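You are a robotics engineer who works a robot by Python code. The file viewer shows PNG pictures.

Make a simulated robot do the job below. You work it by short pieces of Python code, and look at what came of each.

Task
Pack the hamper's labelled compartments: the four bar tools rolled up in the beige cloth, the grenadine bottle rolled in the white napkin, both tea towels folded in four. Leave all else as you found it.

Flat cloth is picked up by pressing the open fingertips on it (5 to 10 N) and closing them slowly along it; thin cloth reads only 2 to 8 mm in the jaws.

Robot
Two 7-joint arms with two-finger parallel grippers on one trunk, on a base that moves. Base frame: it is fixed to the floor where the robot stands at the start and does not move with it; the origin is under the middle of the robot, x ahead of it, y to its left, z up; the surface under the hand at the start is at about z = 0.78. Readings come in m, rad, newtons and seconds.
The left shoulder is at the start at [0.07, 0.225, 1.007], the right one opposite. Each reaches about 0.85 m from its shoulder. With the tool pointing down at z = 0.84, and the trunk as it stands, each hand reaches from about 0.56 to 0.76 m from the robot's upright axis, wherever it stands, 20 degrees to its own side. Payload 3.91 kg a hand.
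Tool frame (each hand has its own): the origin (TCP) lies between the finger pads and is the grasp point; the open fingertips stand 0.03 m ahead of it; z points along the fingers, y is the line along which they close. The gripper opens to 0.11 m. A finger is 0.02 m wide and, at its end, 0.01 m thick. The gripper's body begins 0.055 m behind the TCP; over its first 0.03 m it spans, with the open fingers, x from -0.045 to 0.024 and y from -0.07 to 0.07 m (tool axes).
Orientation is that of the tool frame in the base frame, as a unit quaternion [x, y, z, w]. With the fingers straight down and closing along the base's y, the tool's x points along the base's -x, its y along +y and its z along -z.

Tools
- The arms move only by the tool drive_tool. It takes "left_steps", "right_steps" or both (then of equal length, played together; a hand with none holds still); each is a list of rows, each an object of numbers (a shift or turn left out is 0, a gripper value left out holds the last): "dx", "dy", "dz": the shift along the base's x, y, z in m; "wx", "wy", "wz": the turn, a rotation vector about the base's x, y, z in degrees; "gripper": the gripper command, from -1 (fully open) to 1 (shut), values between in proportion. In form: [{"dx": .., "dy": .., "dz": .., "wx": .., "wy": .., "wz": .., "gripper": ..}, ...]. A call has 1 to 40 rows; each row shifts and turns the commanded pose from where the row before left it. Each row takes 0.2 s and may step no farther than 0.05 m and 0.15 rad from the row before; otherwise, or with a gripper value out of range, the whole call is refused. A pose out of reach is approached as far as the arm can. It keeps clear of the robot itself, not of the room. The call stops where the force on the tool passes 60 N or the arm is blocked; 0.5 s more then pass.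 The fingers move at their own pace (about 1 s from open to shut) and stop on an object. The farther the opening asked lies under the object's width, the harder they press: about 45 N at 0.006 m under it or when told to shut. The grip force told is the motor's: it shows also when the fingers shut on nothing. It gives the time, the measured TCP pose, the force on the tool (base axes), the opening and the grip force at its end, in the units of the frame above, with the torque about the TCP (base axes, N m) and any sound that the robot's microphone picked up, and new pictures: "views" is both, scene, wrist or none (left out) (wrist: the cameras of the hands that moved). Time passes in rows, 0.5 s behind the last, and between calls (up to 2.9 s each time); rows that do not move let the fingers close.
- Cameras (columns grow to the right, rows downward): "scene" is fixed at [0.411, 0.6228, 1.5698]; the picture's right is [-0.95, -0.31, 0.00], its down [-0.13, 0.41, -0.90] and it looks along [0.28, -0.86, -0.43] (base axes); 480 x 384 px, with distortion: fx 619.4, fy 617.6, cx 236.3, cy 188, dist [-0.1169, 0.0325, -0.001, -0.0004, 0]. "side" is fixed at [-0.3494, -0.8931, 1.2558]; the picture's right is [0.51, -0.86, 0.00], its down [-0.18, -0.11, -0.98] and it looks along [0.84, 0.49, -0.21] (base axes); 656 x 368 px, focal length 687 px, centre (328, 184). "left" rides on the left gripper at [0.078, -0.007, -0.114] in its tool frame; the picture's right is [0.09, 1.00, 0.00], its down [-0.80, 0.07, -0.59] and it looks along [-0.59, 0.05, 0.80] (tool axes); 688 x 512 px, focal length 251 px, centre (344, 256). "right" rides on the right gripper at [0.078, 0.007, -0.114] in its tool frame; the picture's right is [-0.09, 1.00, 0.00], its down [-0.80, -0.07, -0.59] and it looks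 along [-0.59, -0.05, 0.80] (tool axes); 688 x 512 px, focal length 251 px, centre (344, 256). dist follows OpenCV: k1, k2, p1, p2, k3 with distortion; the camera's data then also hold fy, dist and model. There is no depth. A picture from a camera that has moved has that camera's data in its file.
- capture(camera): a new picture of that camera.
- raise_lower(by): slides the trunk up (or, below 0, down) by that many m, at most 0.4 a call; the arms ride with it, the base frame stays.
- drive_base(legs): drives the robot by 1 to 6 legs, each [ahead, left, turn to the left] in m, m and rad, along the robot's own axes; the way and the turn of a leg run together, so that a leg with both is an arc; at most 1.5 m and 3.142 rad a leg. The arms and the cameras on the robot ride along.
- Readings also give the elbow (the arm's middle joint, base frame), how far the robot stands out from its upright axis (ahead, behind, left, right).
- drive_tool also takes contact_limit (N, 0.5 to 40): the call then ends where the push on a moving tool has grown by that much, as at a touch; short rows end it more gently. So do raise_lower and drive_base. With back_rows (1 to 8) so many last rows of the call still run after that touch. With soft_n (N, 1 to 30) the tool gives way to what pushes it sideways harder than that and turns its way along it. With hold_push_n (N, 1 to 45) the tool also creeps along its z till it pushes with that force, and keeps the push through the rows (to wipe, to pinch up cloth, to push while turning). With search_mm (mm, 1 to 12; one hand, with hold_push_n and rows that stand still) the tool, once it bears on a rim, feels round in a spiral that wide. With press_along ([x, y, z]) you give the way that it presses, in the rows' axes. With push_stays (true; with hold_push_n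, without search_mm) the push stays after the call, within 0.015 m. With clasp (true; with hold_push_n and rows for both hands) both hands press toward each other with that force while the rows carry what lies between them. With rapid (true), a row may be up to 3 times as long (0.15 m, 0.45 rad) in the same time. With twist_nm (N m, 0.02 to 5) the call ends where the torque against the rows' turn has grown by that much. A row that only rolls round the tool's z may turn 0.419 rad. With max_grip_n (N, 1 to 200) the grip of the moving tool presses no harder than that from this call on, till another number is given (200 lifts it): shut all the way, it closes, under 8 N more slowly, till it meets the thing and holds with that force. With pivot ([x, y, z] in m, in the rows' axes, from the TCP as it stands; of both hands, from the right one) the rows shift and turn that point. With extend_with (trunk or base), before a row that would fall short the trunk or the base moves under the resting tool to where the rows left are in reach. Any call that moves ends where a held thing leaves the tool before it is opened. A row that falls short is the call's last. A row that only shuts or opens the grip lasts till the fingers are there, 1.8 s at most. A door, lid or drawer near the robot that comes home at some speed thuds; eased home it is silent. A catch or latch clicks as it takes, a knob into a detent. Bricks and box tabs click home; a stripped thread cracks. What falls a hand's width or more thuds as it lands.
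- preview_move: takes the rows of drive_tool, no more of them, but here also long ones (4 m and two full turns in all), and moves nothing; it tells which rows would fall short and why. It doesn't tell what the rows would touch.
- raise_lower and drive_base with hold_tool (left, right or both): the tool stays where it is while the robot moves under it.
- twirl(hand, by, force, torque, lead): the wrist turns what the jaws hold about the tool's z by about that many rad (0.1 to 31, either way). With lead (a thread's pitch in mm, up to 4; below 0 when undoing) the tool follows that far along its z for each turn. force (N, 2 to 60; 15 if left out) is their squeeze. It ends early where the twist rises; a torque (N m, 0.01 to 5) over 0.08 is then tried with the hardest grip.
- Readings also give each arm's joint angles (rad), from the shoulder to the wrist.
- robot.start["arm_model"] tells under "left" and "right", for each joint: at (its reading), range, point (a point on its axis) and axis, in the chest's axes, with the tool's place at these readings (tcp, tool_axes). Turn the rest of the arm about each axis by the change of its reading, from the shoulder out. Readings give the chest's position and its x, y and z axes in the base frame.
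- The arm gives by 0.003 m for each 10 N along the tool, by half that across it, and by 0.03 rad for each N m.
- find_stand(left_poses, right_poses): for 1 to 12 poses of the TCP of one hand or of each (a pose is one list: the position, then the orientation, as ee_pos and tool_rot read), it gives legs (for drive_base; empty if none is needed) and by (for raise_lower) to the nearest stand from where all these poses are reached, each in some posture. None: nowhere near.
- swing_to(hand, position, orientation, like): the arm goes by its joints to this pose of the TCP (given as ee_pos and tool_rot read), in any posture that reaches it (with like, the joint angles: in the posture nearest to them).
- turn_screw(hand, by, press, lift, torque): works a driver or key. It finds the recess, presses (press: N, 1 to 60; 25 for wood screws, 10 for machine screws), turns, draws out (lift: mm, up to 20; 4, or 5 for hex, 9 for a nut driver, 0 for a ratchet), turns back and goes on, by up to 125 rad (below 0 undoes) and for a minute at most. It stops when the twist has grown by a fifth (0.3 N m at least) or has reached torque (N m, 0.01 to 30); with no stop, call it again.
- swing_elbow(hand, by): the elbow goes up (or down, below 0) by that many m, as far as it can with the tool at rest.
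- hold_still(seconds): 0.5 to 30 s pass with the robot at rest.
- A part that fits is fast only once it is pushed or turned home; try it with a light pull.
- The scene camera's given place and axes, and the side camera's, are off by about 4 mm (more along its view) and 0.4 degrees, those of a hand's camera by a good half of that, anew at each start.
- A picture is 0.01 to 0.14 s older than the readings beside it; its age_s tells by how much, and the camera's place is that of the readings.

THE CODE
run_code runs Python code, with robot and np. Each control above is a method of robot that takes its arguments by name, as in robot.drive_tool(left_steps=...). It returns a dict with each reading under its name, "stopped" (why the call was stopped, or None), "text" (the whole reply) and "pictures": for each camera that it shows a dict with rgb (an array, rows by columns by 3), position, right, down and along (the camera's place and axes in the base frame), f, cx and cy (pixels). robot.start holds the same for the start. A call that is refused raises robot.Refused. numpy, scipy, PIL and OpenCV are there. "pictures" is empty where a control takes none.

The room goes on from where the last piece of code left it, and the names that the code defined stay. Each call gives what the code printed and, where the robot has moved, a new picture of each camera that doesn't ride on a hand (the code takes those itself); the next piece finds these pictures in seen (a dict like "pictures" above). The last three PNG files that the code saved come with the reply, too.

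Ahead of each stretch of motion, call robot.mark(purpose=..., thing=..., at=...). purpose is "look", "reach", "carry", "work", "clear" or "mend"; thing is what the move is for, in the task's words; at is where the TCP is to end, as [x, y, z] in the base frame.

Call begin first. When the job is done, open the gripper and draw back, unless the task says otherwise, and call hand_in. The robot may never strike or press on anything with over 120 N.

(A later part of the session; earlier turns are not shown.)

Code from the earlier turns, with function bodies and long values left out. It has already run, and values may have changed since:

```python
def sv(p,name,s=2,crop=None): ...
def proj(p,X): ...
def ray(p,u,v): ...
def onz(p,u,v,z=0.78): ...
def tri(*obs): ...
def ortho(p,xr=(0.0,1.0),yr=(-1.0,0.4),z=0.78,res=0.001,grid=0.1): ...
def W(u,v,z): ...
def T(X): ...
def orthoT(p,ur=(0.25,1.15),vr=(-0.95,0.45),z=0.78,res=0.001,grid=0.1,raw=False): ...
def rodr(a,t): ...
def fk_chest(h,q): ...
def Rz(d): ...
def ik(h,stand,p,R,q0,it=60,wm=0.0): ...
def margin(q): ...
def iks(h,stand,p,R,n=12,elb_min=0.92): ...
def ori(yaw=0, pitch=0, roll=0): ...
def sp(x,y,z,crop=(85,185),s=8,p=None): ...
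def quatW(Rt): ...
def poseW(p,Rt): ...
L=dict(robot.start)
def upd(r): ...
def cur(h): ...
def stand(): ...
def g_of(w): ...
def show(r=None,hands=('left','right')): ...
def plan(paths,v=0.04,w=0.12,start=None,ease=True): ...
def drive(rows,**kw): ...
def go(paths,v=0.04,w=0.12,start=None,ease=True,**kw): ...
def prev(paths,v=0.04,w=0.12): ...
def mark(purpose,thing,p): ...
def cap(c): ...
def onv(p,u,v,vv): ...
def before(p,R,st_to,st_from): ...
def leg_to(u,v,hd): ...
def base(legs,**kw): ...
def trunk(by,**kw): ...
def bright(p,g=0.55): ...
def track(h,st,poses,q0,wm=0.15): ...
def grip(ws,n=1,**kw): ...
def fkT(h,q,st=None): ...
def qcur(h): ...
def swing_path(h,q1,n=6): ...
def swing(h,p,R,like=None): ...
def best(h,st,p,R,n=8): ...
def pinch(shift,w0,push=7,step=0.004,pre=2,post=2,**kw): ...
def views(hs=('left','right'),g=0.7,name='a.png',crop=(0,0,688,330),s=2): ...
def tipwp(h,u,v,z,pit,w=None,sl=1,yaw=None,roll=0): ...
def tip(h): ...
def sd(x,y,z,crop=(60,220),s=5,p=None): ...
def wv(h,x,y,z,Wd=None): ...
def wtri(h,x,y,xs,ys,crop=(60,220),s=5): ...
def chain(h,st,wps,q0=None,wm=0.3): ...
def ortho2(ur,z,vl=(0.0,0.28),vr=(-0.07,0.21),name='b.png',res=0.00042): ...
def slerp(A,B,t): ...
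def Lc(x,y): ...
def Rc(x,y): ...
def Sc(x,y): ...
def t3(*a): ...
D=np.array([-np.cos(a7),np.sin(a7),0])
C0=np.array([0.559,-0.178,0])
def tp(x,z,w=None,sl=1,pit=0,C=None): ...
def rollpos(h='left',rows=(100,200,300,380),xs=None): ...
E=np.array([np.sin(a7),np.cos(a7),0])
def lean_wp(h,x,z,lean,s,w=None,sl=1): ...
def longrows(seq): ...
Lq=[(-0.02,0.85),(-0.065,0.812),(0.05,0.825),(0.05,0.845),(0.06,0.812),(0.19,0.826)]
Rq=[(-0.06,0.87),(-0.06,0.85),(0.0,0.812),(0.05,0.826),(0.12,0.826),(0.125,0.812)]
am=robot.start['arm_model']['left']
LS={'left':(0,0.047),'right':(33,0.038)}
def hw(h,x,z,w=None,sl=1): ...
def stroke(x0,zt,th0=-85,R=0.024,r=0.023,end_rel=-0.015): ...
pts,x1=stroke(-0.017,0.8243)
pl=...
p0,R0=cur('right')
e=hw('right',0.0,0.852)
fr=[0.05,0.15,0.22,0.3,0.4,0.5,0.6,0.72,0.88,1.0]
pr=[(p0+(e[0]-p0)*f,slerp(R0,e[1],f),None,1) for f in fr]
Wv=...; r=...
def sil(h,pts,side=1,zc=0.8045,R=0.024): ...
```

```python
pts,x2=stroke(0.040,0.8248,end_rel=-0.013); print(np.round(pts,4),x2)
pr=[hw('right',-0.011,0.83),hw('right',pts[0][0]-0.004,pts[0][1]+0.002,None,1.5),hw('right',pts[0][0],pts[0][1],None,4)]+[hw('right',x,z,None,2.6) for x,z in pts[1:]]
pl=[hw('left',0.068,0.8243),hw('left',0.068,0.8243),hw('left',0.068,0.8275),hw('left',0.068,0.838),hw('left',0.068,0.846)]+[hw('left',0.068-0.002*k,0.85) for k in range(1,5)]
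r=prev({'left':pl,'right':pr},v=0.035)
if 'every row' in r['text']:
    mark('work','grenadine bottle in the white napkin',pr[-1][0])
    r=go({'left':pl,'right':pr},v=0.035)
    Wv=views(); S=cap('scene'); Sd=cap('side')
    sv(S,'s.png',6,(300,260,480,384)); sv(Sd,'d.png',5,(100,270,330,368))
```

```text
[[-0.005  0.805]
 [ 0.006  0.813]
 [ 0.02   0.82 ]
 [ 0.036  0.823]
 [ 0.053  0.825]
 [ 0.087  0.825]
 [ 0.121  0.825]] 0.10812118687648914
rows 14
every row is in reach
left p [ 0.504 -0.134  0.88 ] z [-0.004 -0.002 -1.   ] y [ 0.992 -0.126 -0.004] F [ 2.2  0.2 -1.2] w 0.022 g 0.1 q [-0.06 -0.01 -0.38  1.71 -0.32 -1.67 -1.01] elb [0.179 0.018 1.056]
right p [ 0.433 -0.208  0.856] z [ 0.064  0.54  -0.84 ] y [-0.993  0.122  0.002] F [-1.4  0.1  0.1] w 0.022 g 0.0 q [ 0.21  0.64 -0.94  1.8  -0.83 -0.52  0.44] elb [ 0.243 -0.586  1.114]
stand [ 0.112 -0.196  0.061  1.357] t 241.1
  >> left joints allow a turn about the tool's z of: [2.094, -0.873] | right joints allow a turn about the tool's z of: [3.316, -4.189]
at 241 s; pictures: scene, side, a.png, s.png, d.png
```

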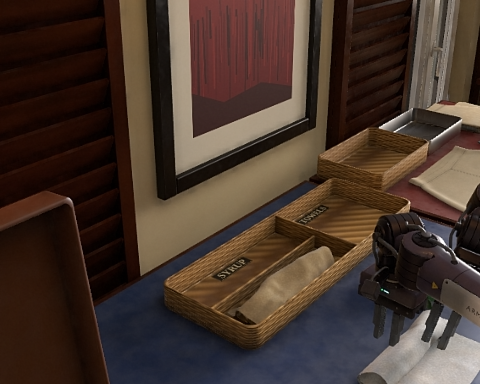

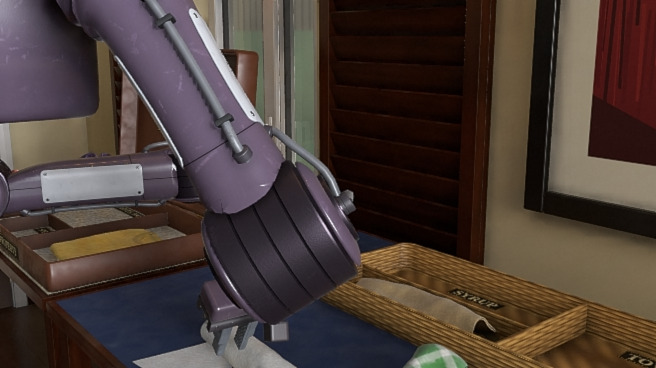

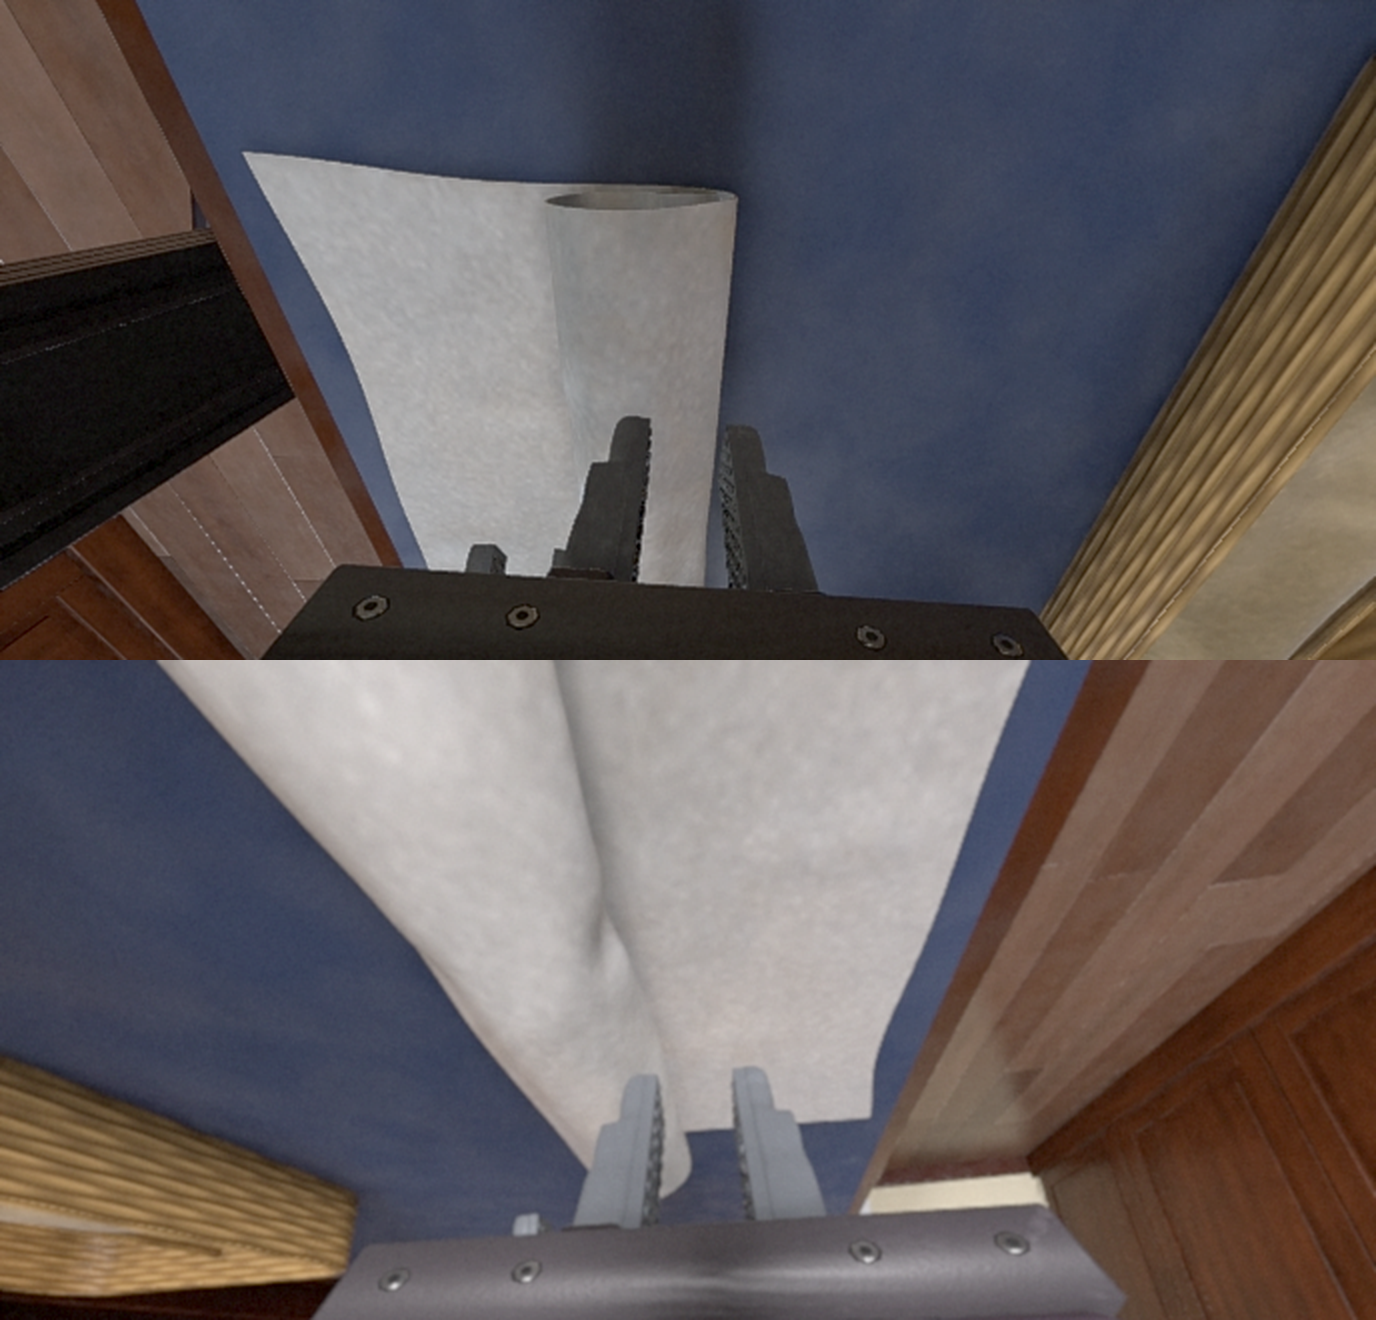

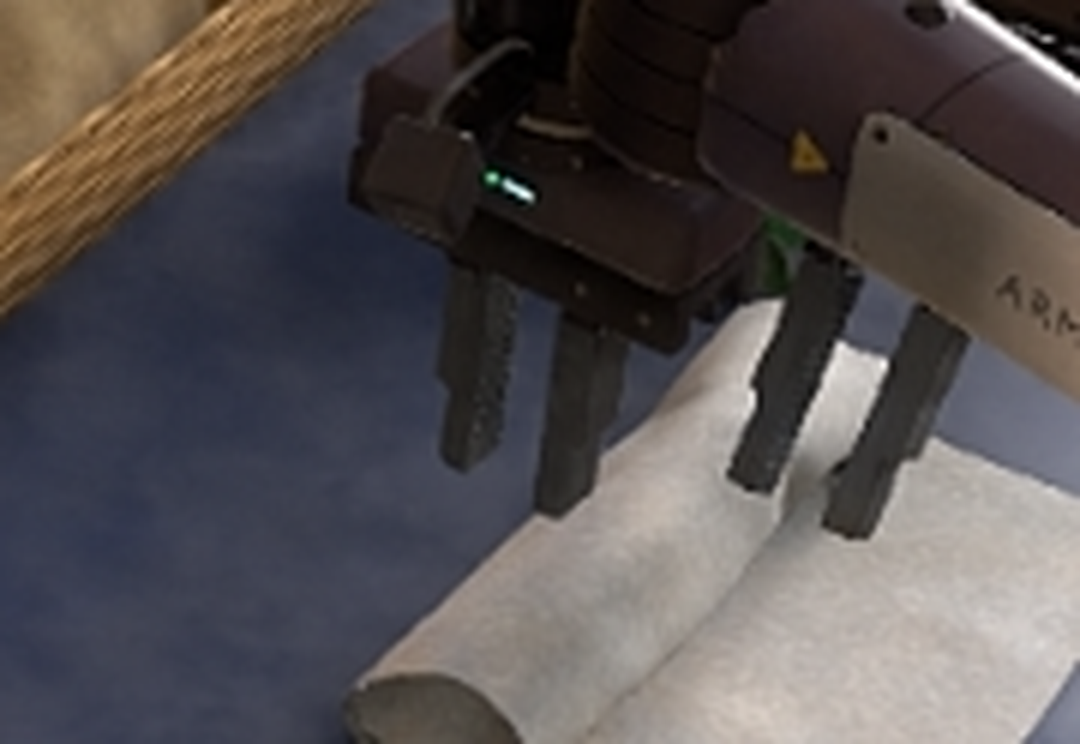

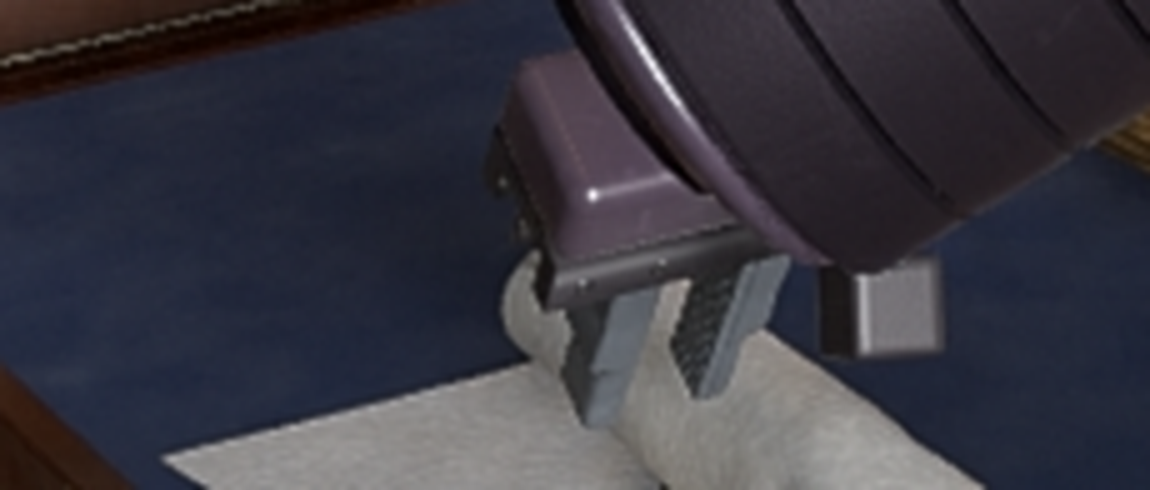

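```python
Wv=views(); S=cap('scene'); Sd=cap('side')
sv(S,'s.png',6,(300,260,480,384))
sil('left',((737,200),(728,300),(720,400),(706,570)))
sil('left',((546,203),(555,320),(570,420),(580,480)),-1)
sil('right',((160,662),(300,830),(420,955),(500,1060),(580,1160)))
sil('right',((555,665),(585,800),(605,900),(635,985),(660,1050)),-1)
for x,y in ((243,153),(340,340),(425,565)): P=wv('left',x,y,0.781); print('near edge',P.round(3),round((P-C0)@D,4),round((P-C0)@E,3))
```

```text
left far [ 0.522 -0.072  0.804] x centre 0.0732 s 0.101
left far [ 0.52  -0.103  0.804] x centre 0.0721 s 0.07
left far [ 0.517 -0.141  0.804] x centre 0.0703 s 0.032
left far [ 0.51  -0.234  0.804] x centre 0.0661 s -0.062
left near [ 0.461 -0.071  0.804] x centre 0.0859 s 0.094
left near [ 0.456 -0.107  0.804] x centre 0.0857 s 0.058
left near [ 0.455 -0.148  0.804] x centre 0.0825 s 0.018
left near [ 0.454 -0.177  0.804] x centre 0.0798 s -0.012
right far [ 0.495 -0.305  0.804] x centre 0.078 s -0.134
right far [ 0.498 -0.278  0.804] x centre 0.0786 s -0.107
right far [ 0.497 -0.244  0.804] x centre 0.0829 s -0.073
right far [ 0.503 -0.194  0.804] x centre 0.0829 s -0.023
right far [ 0.513 -0.097  0.804] x centre 0.0848 s 0.074
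right near [ 0.436 -0.291  0.804] x centre 0.0837 s -0.127
right near [ 0.439 -0.271  0.804] x centre 0.083 s -0.107
right near [ 0.443 -0.248  0.804] x centre 0.0816 s -0.084
right near [ 0.445 -0.219  0.804] x centre 0.0838 s -0.054
right near [ 0.446 -0.185  0.804] x centre 0.0871 s -0.02
near edge [ 0.353 -0.054  0.781] 0.2197 0.098
near edge [ 0.357 -0.119  0.781] 0.2073 0.034
near edge [ 0.348 -0.247  0.781] 0.2007 -0.094
at 241 s; pictures: a.png, s.png
```

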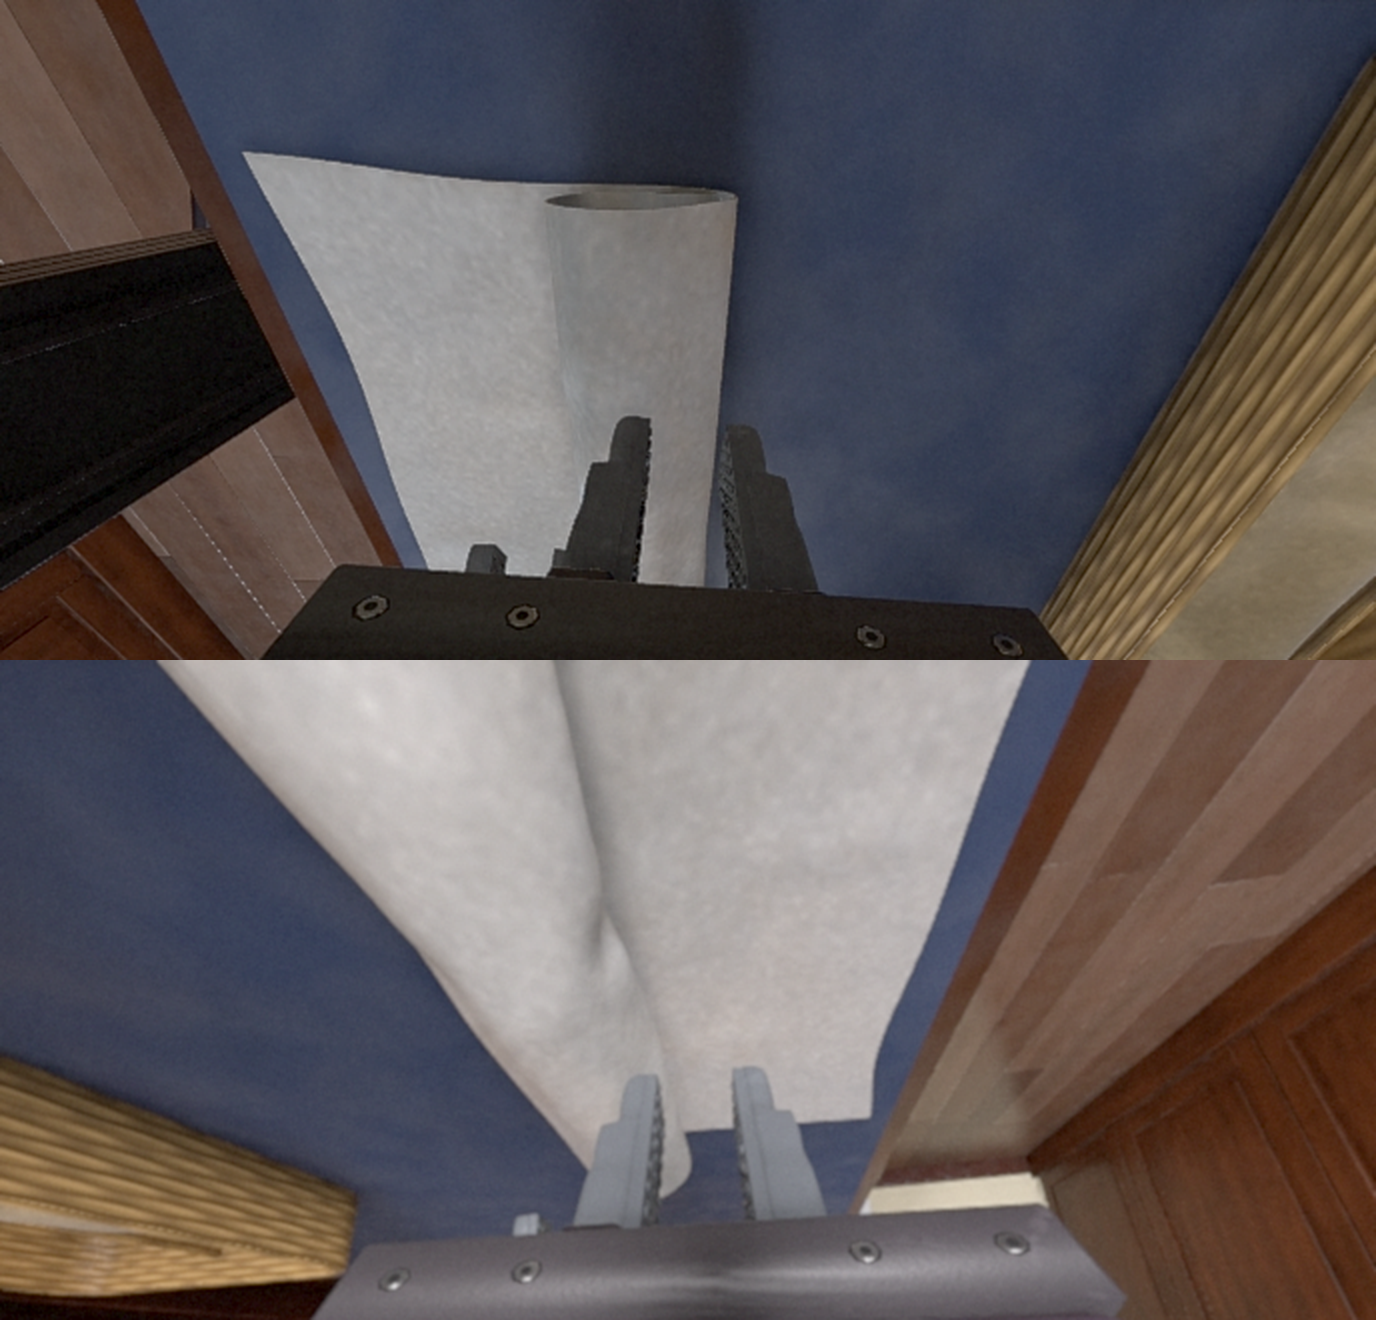

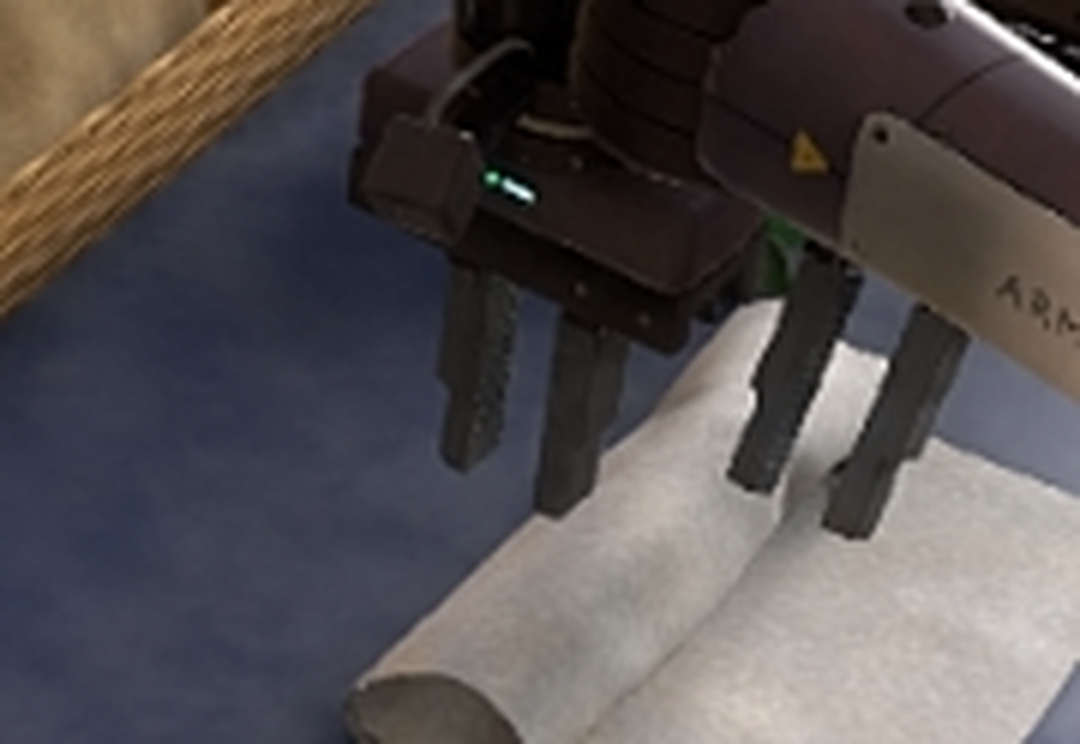

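```python
LS['left']=(0,0.018)
pts,x3=stroke(0.076,0.8245,end_rel=-0.015); print(np.round(pts,4),x3)
pl=[hw('left',0.04,0.847,None,2),hw('left',pts[0][0]-0.009,0.828,None,1.5),hw('left',pts[0][0]-0.006,pts[0][1]+0.002,None,1.5)]+[hw('left',x,z,None,2.6) for x,z in pts[1:]]
p0,R0=cur('right'); e=(np.array([0.45,-0.41,0.95]),ori(88,12))
p1=p0+np.array([-0.003,-0.03,0.04])
pr=[(p1,R0,None,1)]+[(p1+(e[0]-p1)*f,slerp(R0,e[1],f),None,1) for f in (0.2,0.35,0.5,0.62,0.74,0.84,0.94,1.0)]
r=prev({'left':pl,'right':pr},v=0.035)
if 'every row' in r['text']:
    mark('work','grenadine bottle in the white napkin',pl[-1][0])
    r=go({'left':pl,'right':pr},v=0.035)
    Wv=views(); S=cap('scene'); Sd=cap('side')
    sv(Sd,'d.png',5,(100,270,330,368))
```

```text
[[0.031 0.805]
 [0.042 0.813]
 [0.056 0.819]
 [0.072 0.823]
 [0.089 0.825]
 [0.125 0.825]
 [0.161 0.825]] 0.14612118687648915
rows 17
every row is in reach
left p [ 0.4   -0.151  0.856] z [ 0.007 -0.001 -1.   ] y [ 0.993 -0.116  0.007] F [ 0.6 -1.5  4.4] w 0.0189 g 0.4 q [-0.26  0.19 -0.6   1.89 -0.26 -1.57 -0.8 ] elb [0.118 0.075 1.065]
right p [ 0.451 -0.411  0.95 ] z [ 0.211  0.004 -0.977] y [-0.977  0.036 -0.211] F [-1.9 -0.4 -0.4] w 0.022 g 0.1 q [ 0.56  1.08 -1.04  2.2  -1.32 -0.75  0.91] elb [ 0.272 -0.676  1.229]
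stand [ 0.111 -0.197  0.061  1.356] t 244.9
  >> left joints allow a turn about the tool's z of: [3.142, -5.061] | right joints allow a turn about the tool's z of: [2.094, -4.014]
at 245 s; pictures: scene, side, a.png, d.png
```

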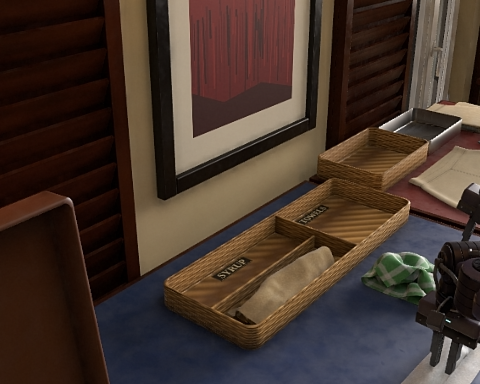

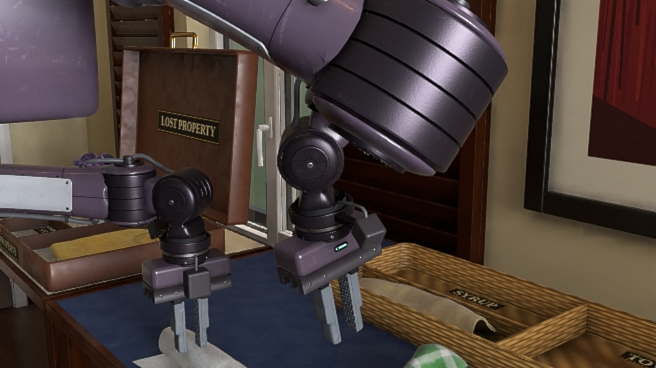

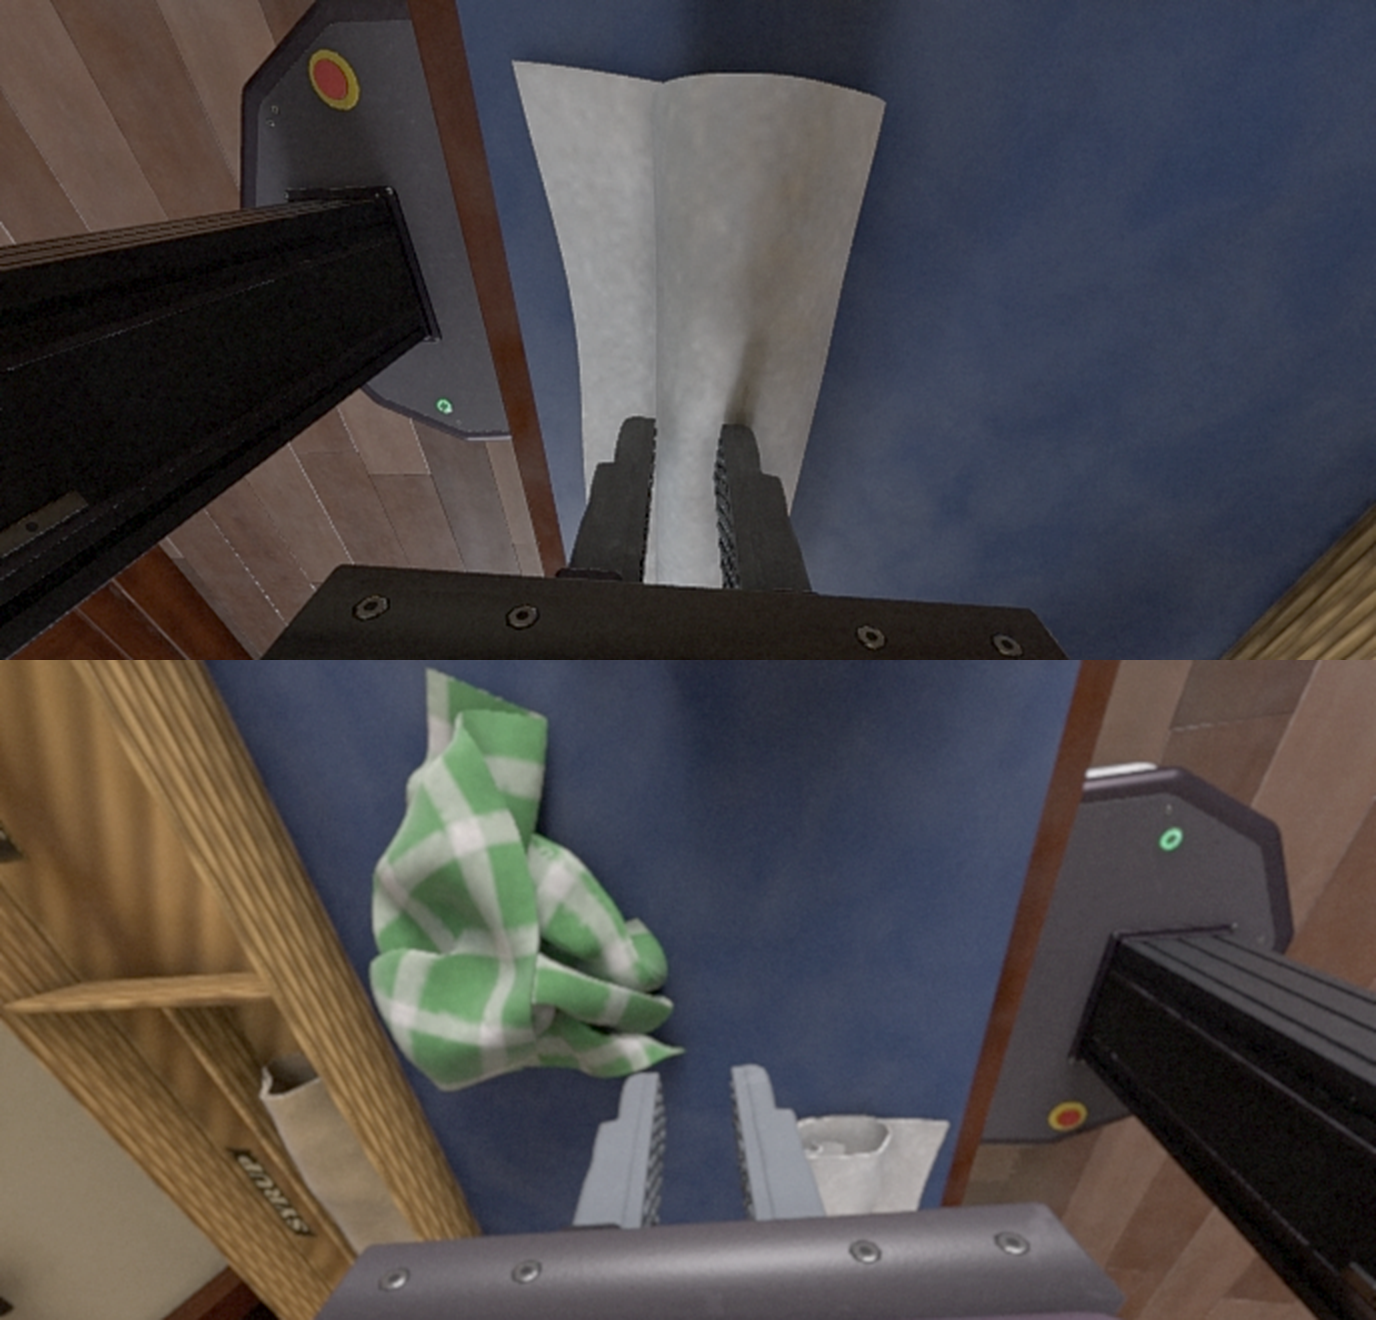

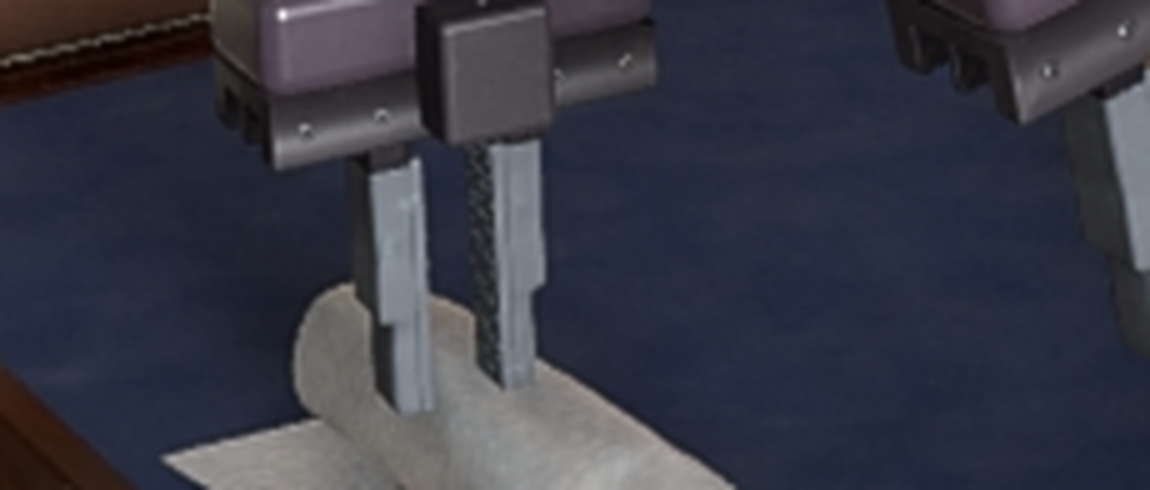

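```python
sil('left',((885,102),(850,255),(820,390),(795,510)))
sil('left',((660,85),(655,250),(657,400)),-1)
Green0=Wv['right']
LS['left']=(0,0.008)
pts,_=stroke(0.140,0.8255); pts=pts[:5]+[(pts[4][0]+0.010,0.8255)]; print(np.round(pts,4))
pl=[hw('left',0.160,0.835,None,4),hw('left',0.145,0.846,None,1.5),hw('left',0.10,0.844),hw('left',pts[0][0]-0.010,0.828),hw('left',pts[0][0]-0.007,pts[0][1]+0.002,None,1.5)]+[hw('left',x,z,None,2.6) for x,z in pts[1:]]
pl2=[hw('left',pts[-1][0],0.836,None,4),hw('left',0.172,0.848,0.06),hw('left',0.178,0.845,0.092)]
r=prev({'left':pl+pl2},v=0.035)
if 'every row' in r['text']:
    mark('work','grenadine bottle in the white napkin',pl[-1][0])
    r=go({'left':pl},v=0.035)
    LS['left']=(0,0.002)
    pl2=[hw('left',pts[-1][0],0.836,None,4),hw('left',0.172,0.848,0.06),hw('left',0.178,0.845,0.092)]
    mark('reach','rolled grenadine bottle',pl2[-1][0])
    r=go({'left':pl2},v=0.035)
    Wv=views(); Sd=cap('side')
    sv(Sd,'d.png',5,(100,270,330,368))
```

```text
left far [ 0.454 -0.067  0.804] x centre 0.1432 s 0.097
left far [ 0.451 -0.102  0.804] x centre 0.1421 s 0.062
left far [ 0.447 -0.145  0.804] x centre 0.1404 s 0.019
left far [ 0.443 -0.197  0.804] x centre 0.1378 s -0.033
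left near [ 0.396 -0.062  0.804] x centre 0.1518 s 0.095
left near [ 0.392 -0.099  0.804] x centre 0.151 s 0.058
left near [ 0.39  -0.147  0.804] x centre 0.1477 s 0.01
[[0.095 0.806]
 [0.106 0.814]
 [0.12  0.82 ]
 [0.136 0.824]
 [0.153 0.826]
 [0.163 0.826]]
rows 18
every row is in reach
left p [ 0.397 -0.161  0.856] z [-0.002 -0.006 -1.   ] y [ 0.992 -0.126 -0.001] F [ 2.3 -1.4  3.2] w 0.0189 g 0.1 q [-0.25  0.18 -0.62  1.88 -0.27 -1.57 -0.79] elb [0.12  0.07  1.064]
stand [ 0.111 -0.197  0.061  1.356] t 247.8
  >> left joints allow a turn about the tool's z of: [3.142, -5.061]
left p [ 0.381 -0.163  0.873] z [-0.002  0.004 -1.   ] y [ 0.992 -0.123 -0.002] F [ 2.7 -1.3 -0.6] w 0.092 g 0.0 q [-0.27  0.2  -0.66  1.95 -0.26 -1.62 -0.75] elb [0.113 0.077 1.067]
stand [ 0.111 -0.197  0.061  1.356] t 250.1
  >> left joints allow a turn about the tool's z of: [2.967, -4.887]
at 250 s; pictures: scene, side, a.png, d.png
```

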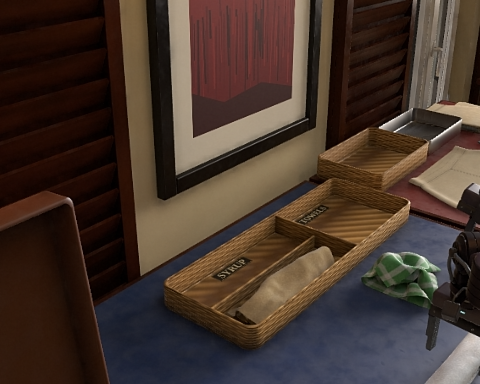

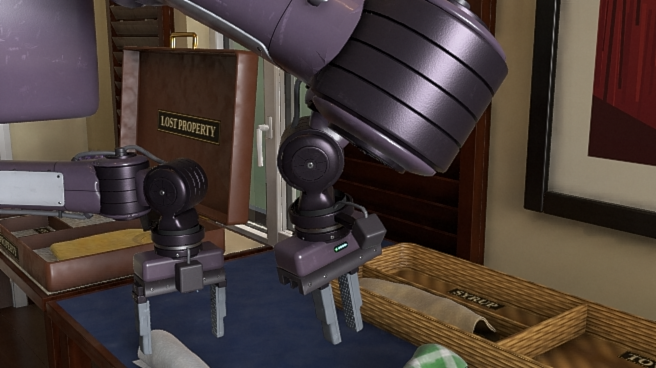

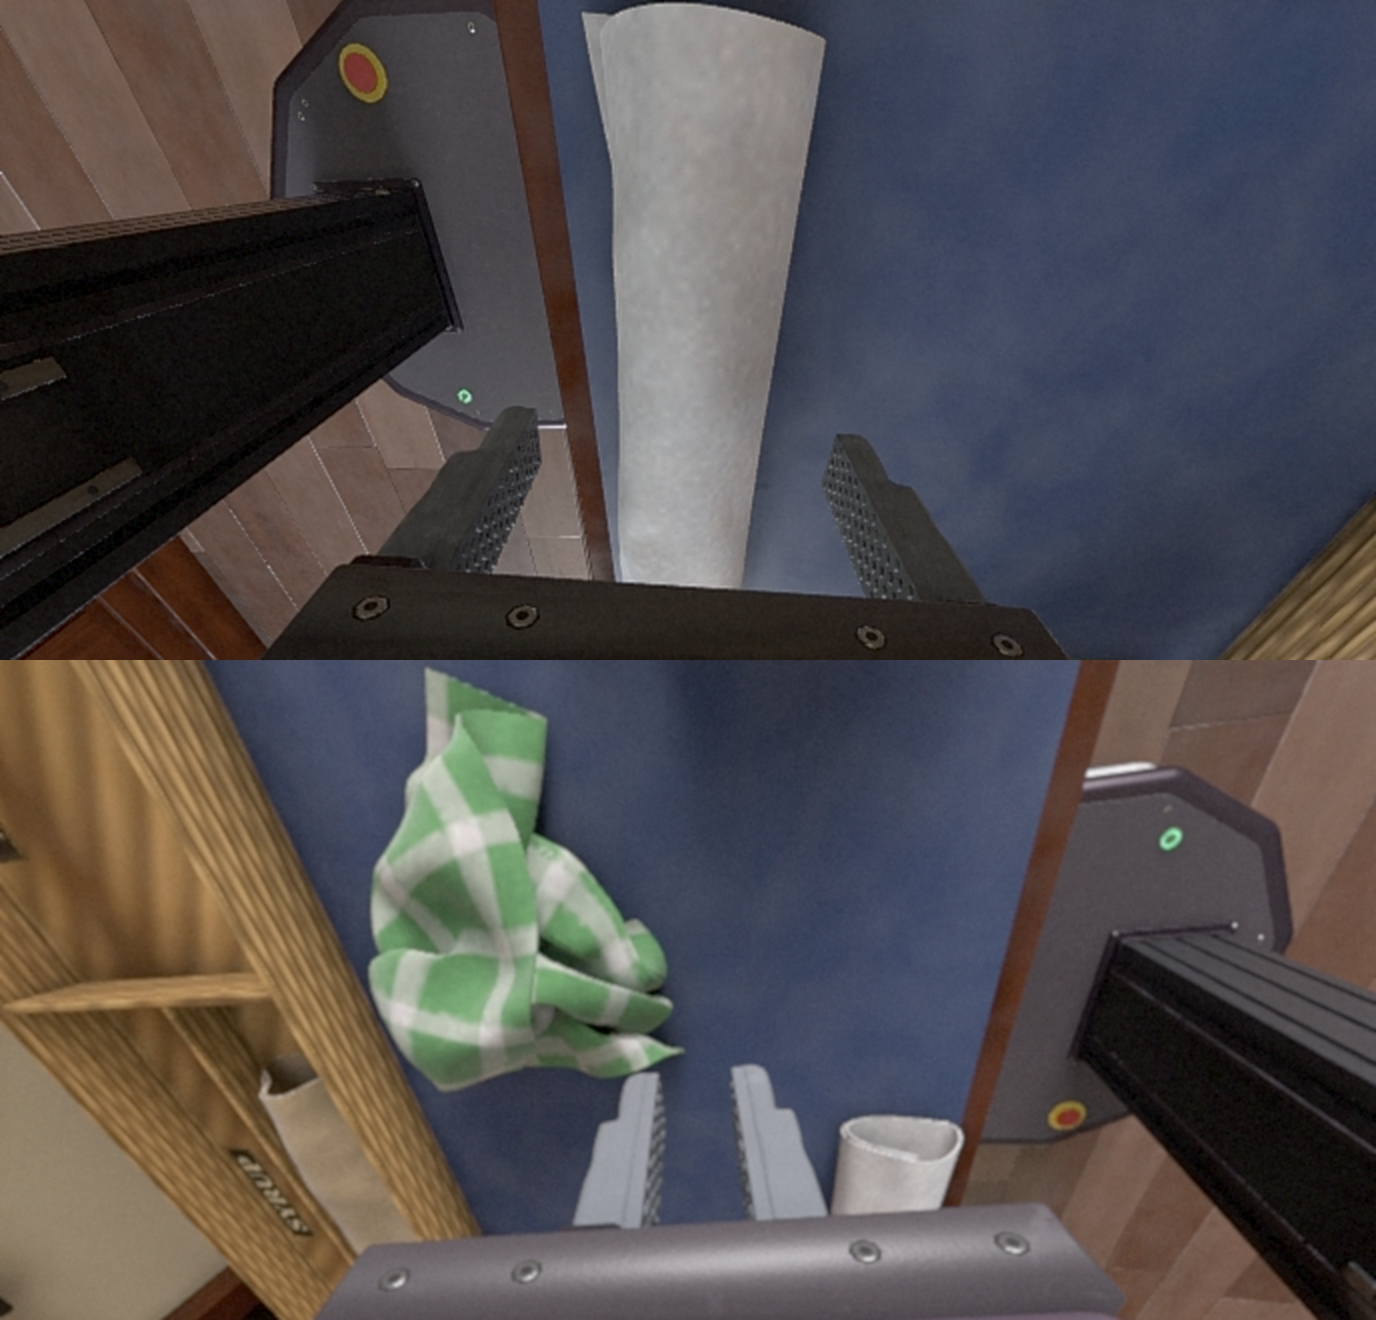

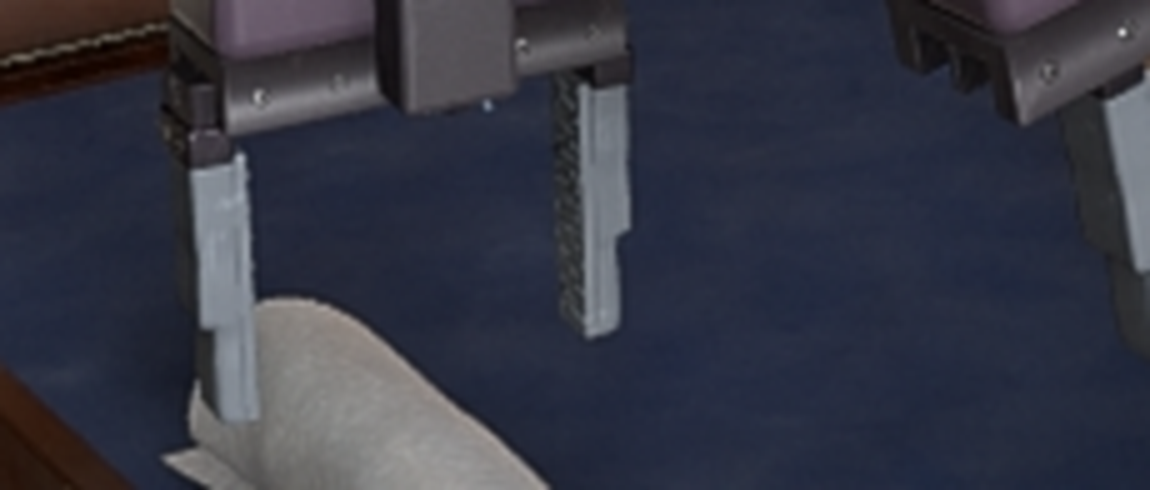

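```python
sil('left',((825,42),(795,220),(770,390),(742,580)))
sil('left',((603,25),(613,220),(618,400),(620,520)),-1)
LS['left']=(0,0.002)
pl=[hw('left',0.180,0.82,0.085),hw('left',0.180,0.796,0.078,1.5)]
mark('reach','rolled grenadine bottle',pl[-1][0])
r=go({'left':pl},v=0.03)
r=grip({'left':0.0},n=3,max_grip_n=25)
print(robot.start['arm_model']['left']['range'])
```

```text
left far [ 0.422 -0.066  0.804] x centre 0.1742 s 0.095
left far [ 0.418 -0.107  0.804] x centre 0.1735 s 0.053
left far [ 0.413 -0.164  0.804] x centre 0.1712 s -0.004
left far [ 0.405 -0.264  0.804] x centre 0.1671 s -0.104
left near [ 0.363 -0.06   0.804] x centre 0.1849 s 0.093
left near [ 0.36  -0.105  0.804] x centre 0.1825 s 0.048
left near [ 0.354 -0.166  0.804] x centre 0.1807 s -0.013
left near [ 0.348 -0.224  0.804] x centre 0.1797 s -0.071
left p [ 0.379 -0.164  0.827] z [ 0.002 -0.001 -1.   ] y [ 0.993 -0.119  0.002] F [ 0.8  0.5 -0.2] w 0.0801 g 0.1 q [-0.23  0.23 -0.7   1.82 -0.25 -1.48 -0.71] elb [0.124 0.087 1.066]
stand [ 0.111 -0.197  0.061  1.356] t 251.2
  >> left joints allow a turn about the tool's z of: [4.712, -3.491]
left p [ 0.379 -0.164  0.826] z [ 0.  0. -1.] y [ 0.993 -0.119  0.   ] F [1.8 0.9 0.5] w 0.0458 g 22.3 q [-0.23  0.23 -0.7   1.82 -0.25 -1.48 -0.71] elb [0.124 0.087 1.066]
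stand [ 0.111 -0.197  0.061  1.356] t 253.4
  >> left joints allow a turn about the tool's z of: [4.712, -3.491]
[[-1.15192, 2.96706], [-0.40143, 2.56563], [-2.56563, 2.56563], [0.03491, 2.51327], [-1.46608, 1.46608], [-2.00713, 2.00713], [-3.00197, 3.00197]]
at 253 s; pictures: scene, side
```

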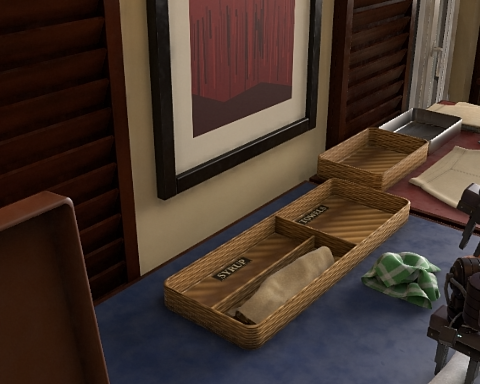

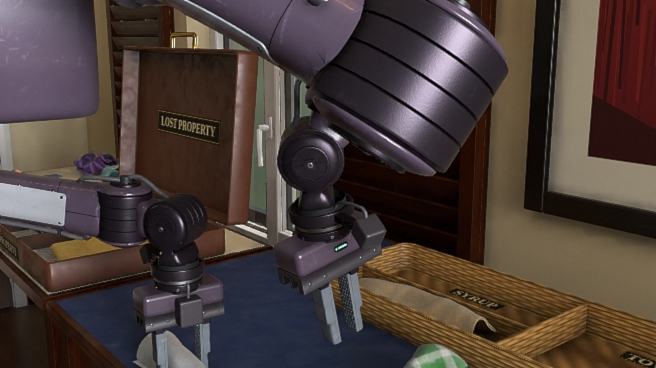

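```python
def roll_wp(u,v,z,pit,w=None,sl=1,yaw=-90):
    R=ori(yaw,pit); return (np.array([u,v,z])-0.021*R[:,2],R,w,sl)
for cz in (1.356,1.30,1.25):
  for su,sv_ in ((0.11,-0.42),(0.17,-0.42),(0.21,-0.42),(0.24,-0.40),(0.21,-0.2)):
    out=[]
    for pit in (5,10,15,20):
        wp=roll_wp(0.908,-0.215,0.811,pit); q,e,pts=ik('left',(su,sv_,0,cz),wp[0],wp[1],[0.8,0.1,-0.5,0.8,-0.2,-1.0,-1.0],wm=0.3)
        out.append((round(e,3),round(q[3],2)))
    print(cz,su,sv_,out)
print(L['stands out'],L['trunk travel'] if 'trunk travel' in L else [k for k in L if 'trunk' in k])
```

```text
1.356 0.11 -0.42 [(np.float64(0.117), np.float64(0.06)), (np.float64(0.104), np.float64(0.06)), (np.float64(0.091), np.float64(0.06)), (np.float64(0.08), np.float64(0.06))]
1.356 0.17 -0.42 [(np.float64(0.067), np.float64(0.06)), (np.float64(0.054), np.float64(0.06)), (np.float64(0.042), np.float64(0.06)), (np.float64(0.03), np.float64(0.06))]
1.356 0.21 -0.42 [(np.float64(0.035), np.float64(0.06)), (np.float64(0.022), np.float64(0.06)), (np.float64(0.009), np.float64(0.06)), (np.float64(0.0), np.float64(0.3))]
1.356 0.24 -0.4 [(np.float64(0.017), np.float64(0.42)), (np.float64(0.0), np.float64(0.28)), (np.float64(0.0), np.float64(0.49)), (np.float64(0.0), np.float64(0.64))]
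1.356 0.21 -0.2 [(np.float64(0.077), np.float64(0.06)), (np.float64(0.064), np.float64(0.06)), (np.float64(0.051), np.float64(0.07)), (np.float64(0.038), np.float64(0.1))]
1.3 0.11 -0.42 [(np.float64(0.096), np.float64(0.06)), (np.float64(0.082), np.float64(0.06)), (np.float64(0.069), np.float64(0.06)), (np.float64(0.056), np.float64(0.06))]
1.3 0.17 -0.42 [(np.float64(0.045), np.float64(0.06)), (np.float64(0.031), np.float64(0.06)), (np.float64(0.018), np.float64(0.06)), (np.float64(0.005), np.float64(0.21))]
1.3 0.21 -0.42 [(np.float64(0.017), np.float64(0.42)), (np.float64(0.0), np.float64(0.31)), (np.float64(0.0), np.float64(0.5)), (np.float64(0.0), np.float64(0.66))]
1.3 0.24 -0.4 [(np.float64(0.0), np.float64(0.45)), (np.float64(0.0), np.float64(0.6)), (np.float64(0.0), np.float64(0.76)), (np.float64(0.0), np.float64(0.89))]
1.3 0.21 -0.2 [(np.float64(0.054), np.float64(0.06)), (np.float64(0.04), np.float64(0.06)), (np.float64(0.027), np.float64(0.06)), (np.float64(0.02), np.float64(0.41))]
1.25 0.11 -0.42 [(np.float64(0.08), np.float64(0.06)), (np.float64(0.066), np.float64(0.06)), (np.float64(0.052), np.float64(0.06)), (np.float64(0.038), np.float64(0.06))]
1.25 0.17 -0.42 [(np.float64(0.029), np.float64(0.06)), (np.float64(0.014), np.float64(0.06)), (np.float64(0.0), np.float64(0.23)), (np.float64(0.0), np.float64(0.48))]
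1.25 0.21 -0.42 [(np.float64(0.0), np.float64(0.37)), (np.float64(0.0), np.float64(0.52)), (np.float64(0.0), np.float64(0.69)), (np.float64(0.0), np.float64(0.83))]
1.25 0.24 -0.4 [(np.float64(0.0), np.float64(0.6)), (np.float64(0.0), np.float64(0.77)), (np.float64(0.0), np.float64(0.91)), (np.float64(0.0), np.float64(1.03))]
1.25 0.21 -0.2 [(np.float64(0.036), np.float64(0.06)), (np.float64(0.027), np.float64(0.41)), (np.float64(0.059), np.float64(0.06)), (np.float64(0.0), np.float64(0.36))]
[0.39, 0.26, 0.35, 0.56] ['trunk travel left (down, up)']
at 253 s; pictures: none, as the robot has not moved
```

```python
pl=[roll_wp(0.385,-0.162,0.84,2,None,1.5,-96),roll_wp(0.47,-0.11,0.92,10,None,1,-93),roll_wp(0.66,-0.035,0.96,15,None,1,-90)]
r=prev({'left':pl},v=0.04)
if 'every row' in r['text']:
    mark('carry','rolled grenadine bottle',roll_wp(0.908,-0.215,0.811,15)[0])
    r=go({'left':pl},v=0.04)
    print(L['left_gripper_width'])
    if L['left_gripper_width']>0.04:
        r=base([leg_to(0.235,-0.38,0)])
    Wv=views(crop=(0,0,688,400),s=1.6); S=cap('scene'); Sd=cap('side')
    sv(S,'s.png',4,(180,160,480,384))
```

```text
rows 12
every row is in reach
left p [ 0.655 -0.035  0.98 ] z [ 0.257  0.001 -0.966] y [ 0.966 -0.002  0.257] F [-1.9 -0.6 -3.3] w 0.0458 g 22.6 q [ 0.22 -0.01 -0.12  1.68 -0.24 -1.64 -1.22] elb [0.262 0.024 1.069]
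stand [ 0.113 -0.196  0.061  1.357] t 256.3
  >> left joints allow a turn about the tool's z of: [2.618, -5.411]
0.0458
left p [ 0.78  -0.215  0.98 ] z [ 0.254  0.004 -0.967] y [0.967 0.    0.254] F [-0.8 -0.2 -3.3] w 0.0458 g 21.6 q [ 0.22 -0.01 -0.12  1.68 -0.24 -1.64 -1.22] elb [ 0.386 -0.156  1.069]
right p [ 0.577 -0.591  0.949] z [ 0.213  0.006 -0.977] y [-0.977  0.031 -0.212] F [-2.2  0.7  0.2] w 0.022 g 0.0 q [ 0.56  1.08 -1.04  2.2  -1.31 -0.75  0.91] elb [ 0.397 -0.858  1.23 ]
stand [ 0.239 -0.379  0.634  1.357] t 264.2
[0.087, -0.4345, -0.338] [0.59, 0.26, 0.28, 0.56]
at 265 s; pictures: scene, side, a.png, s.png
```

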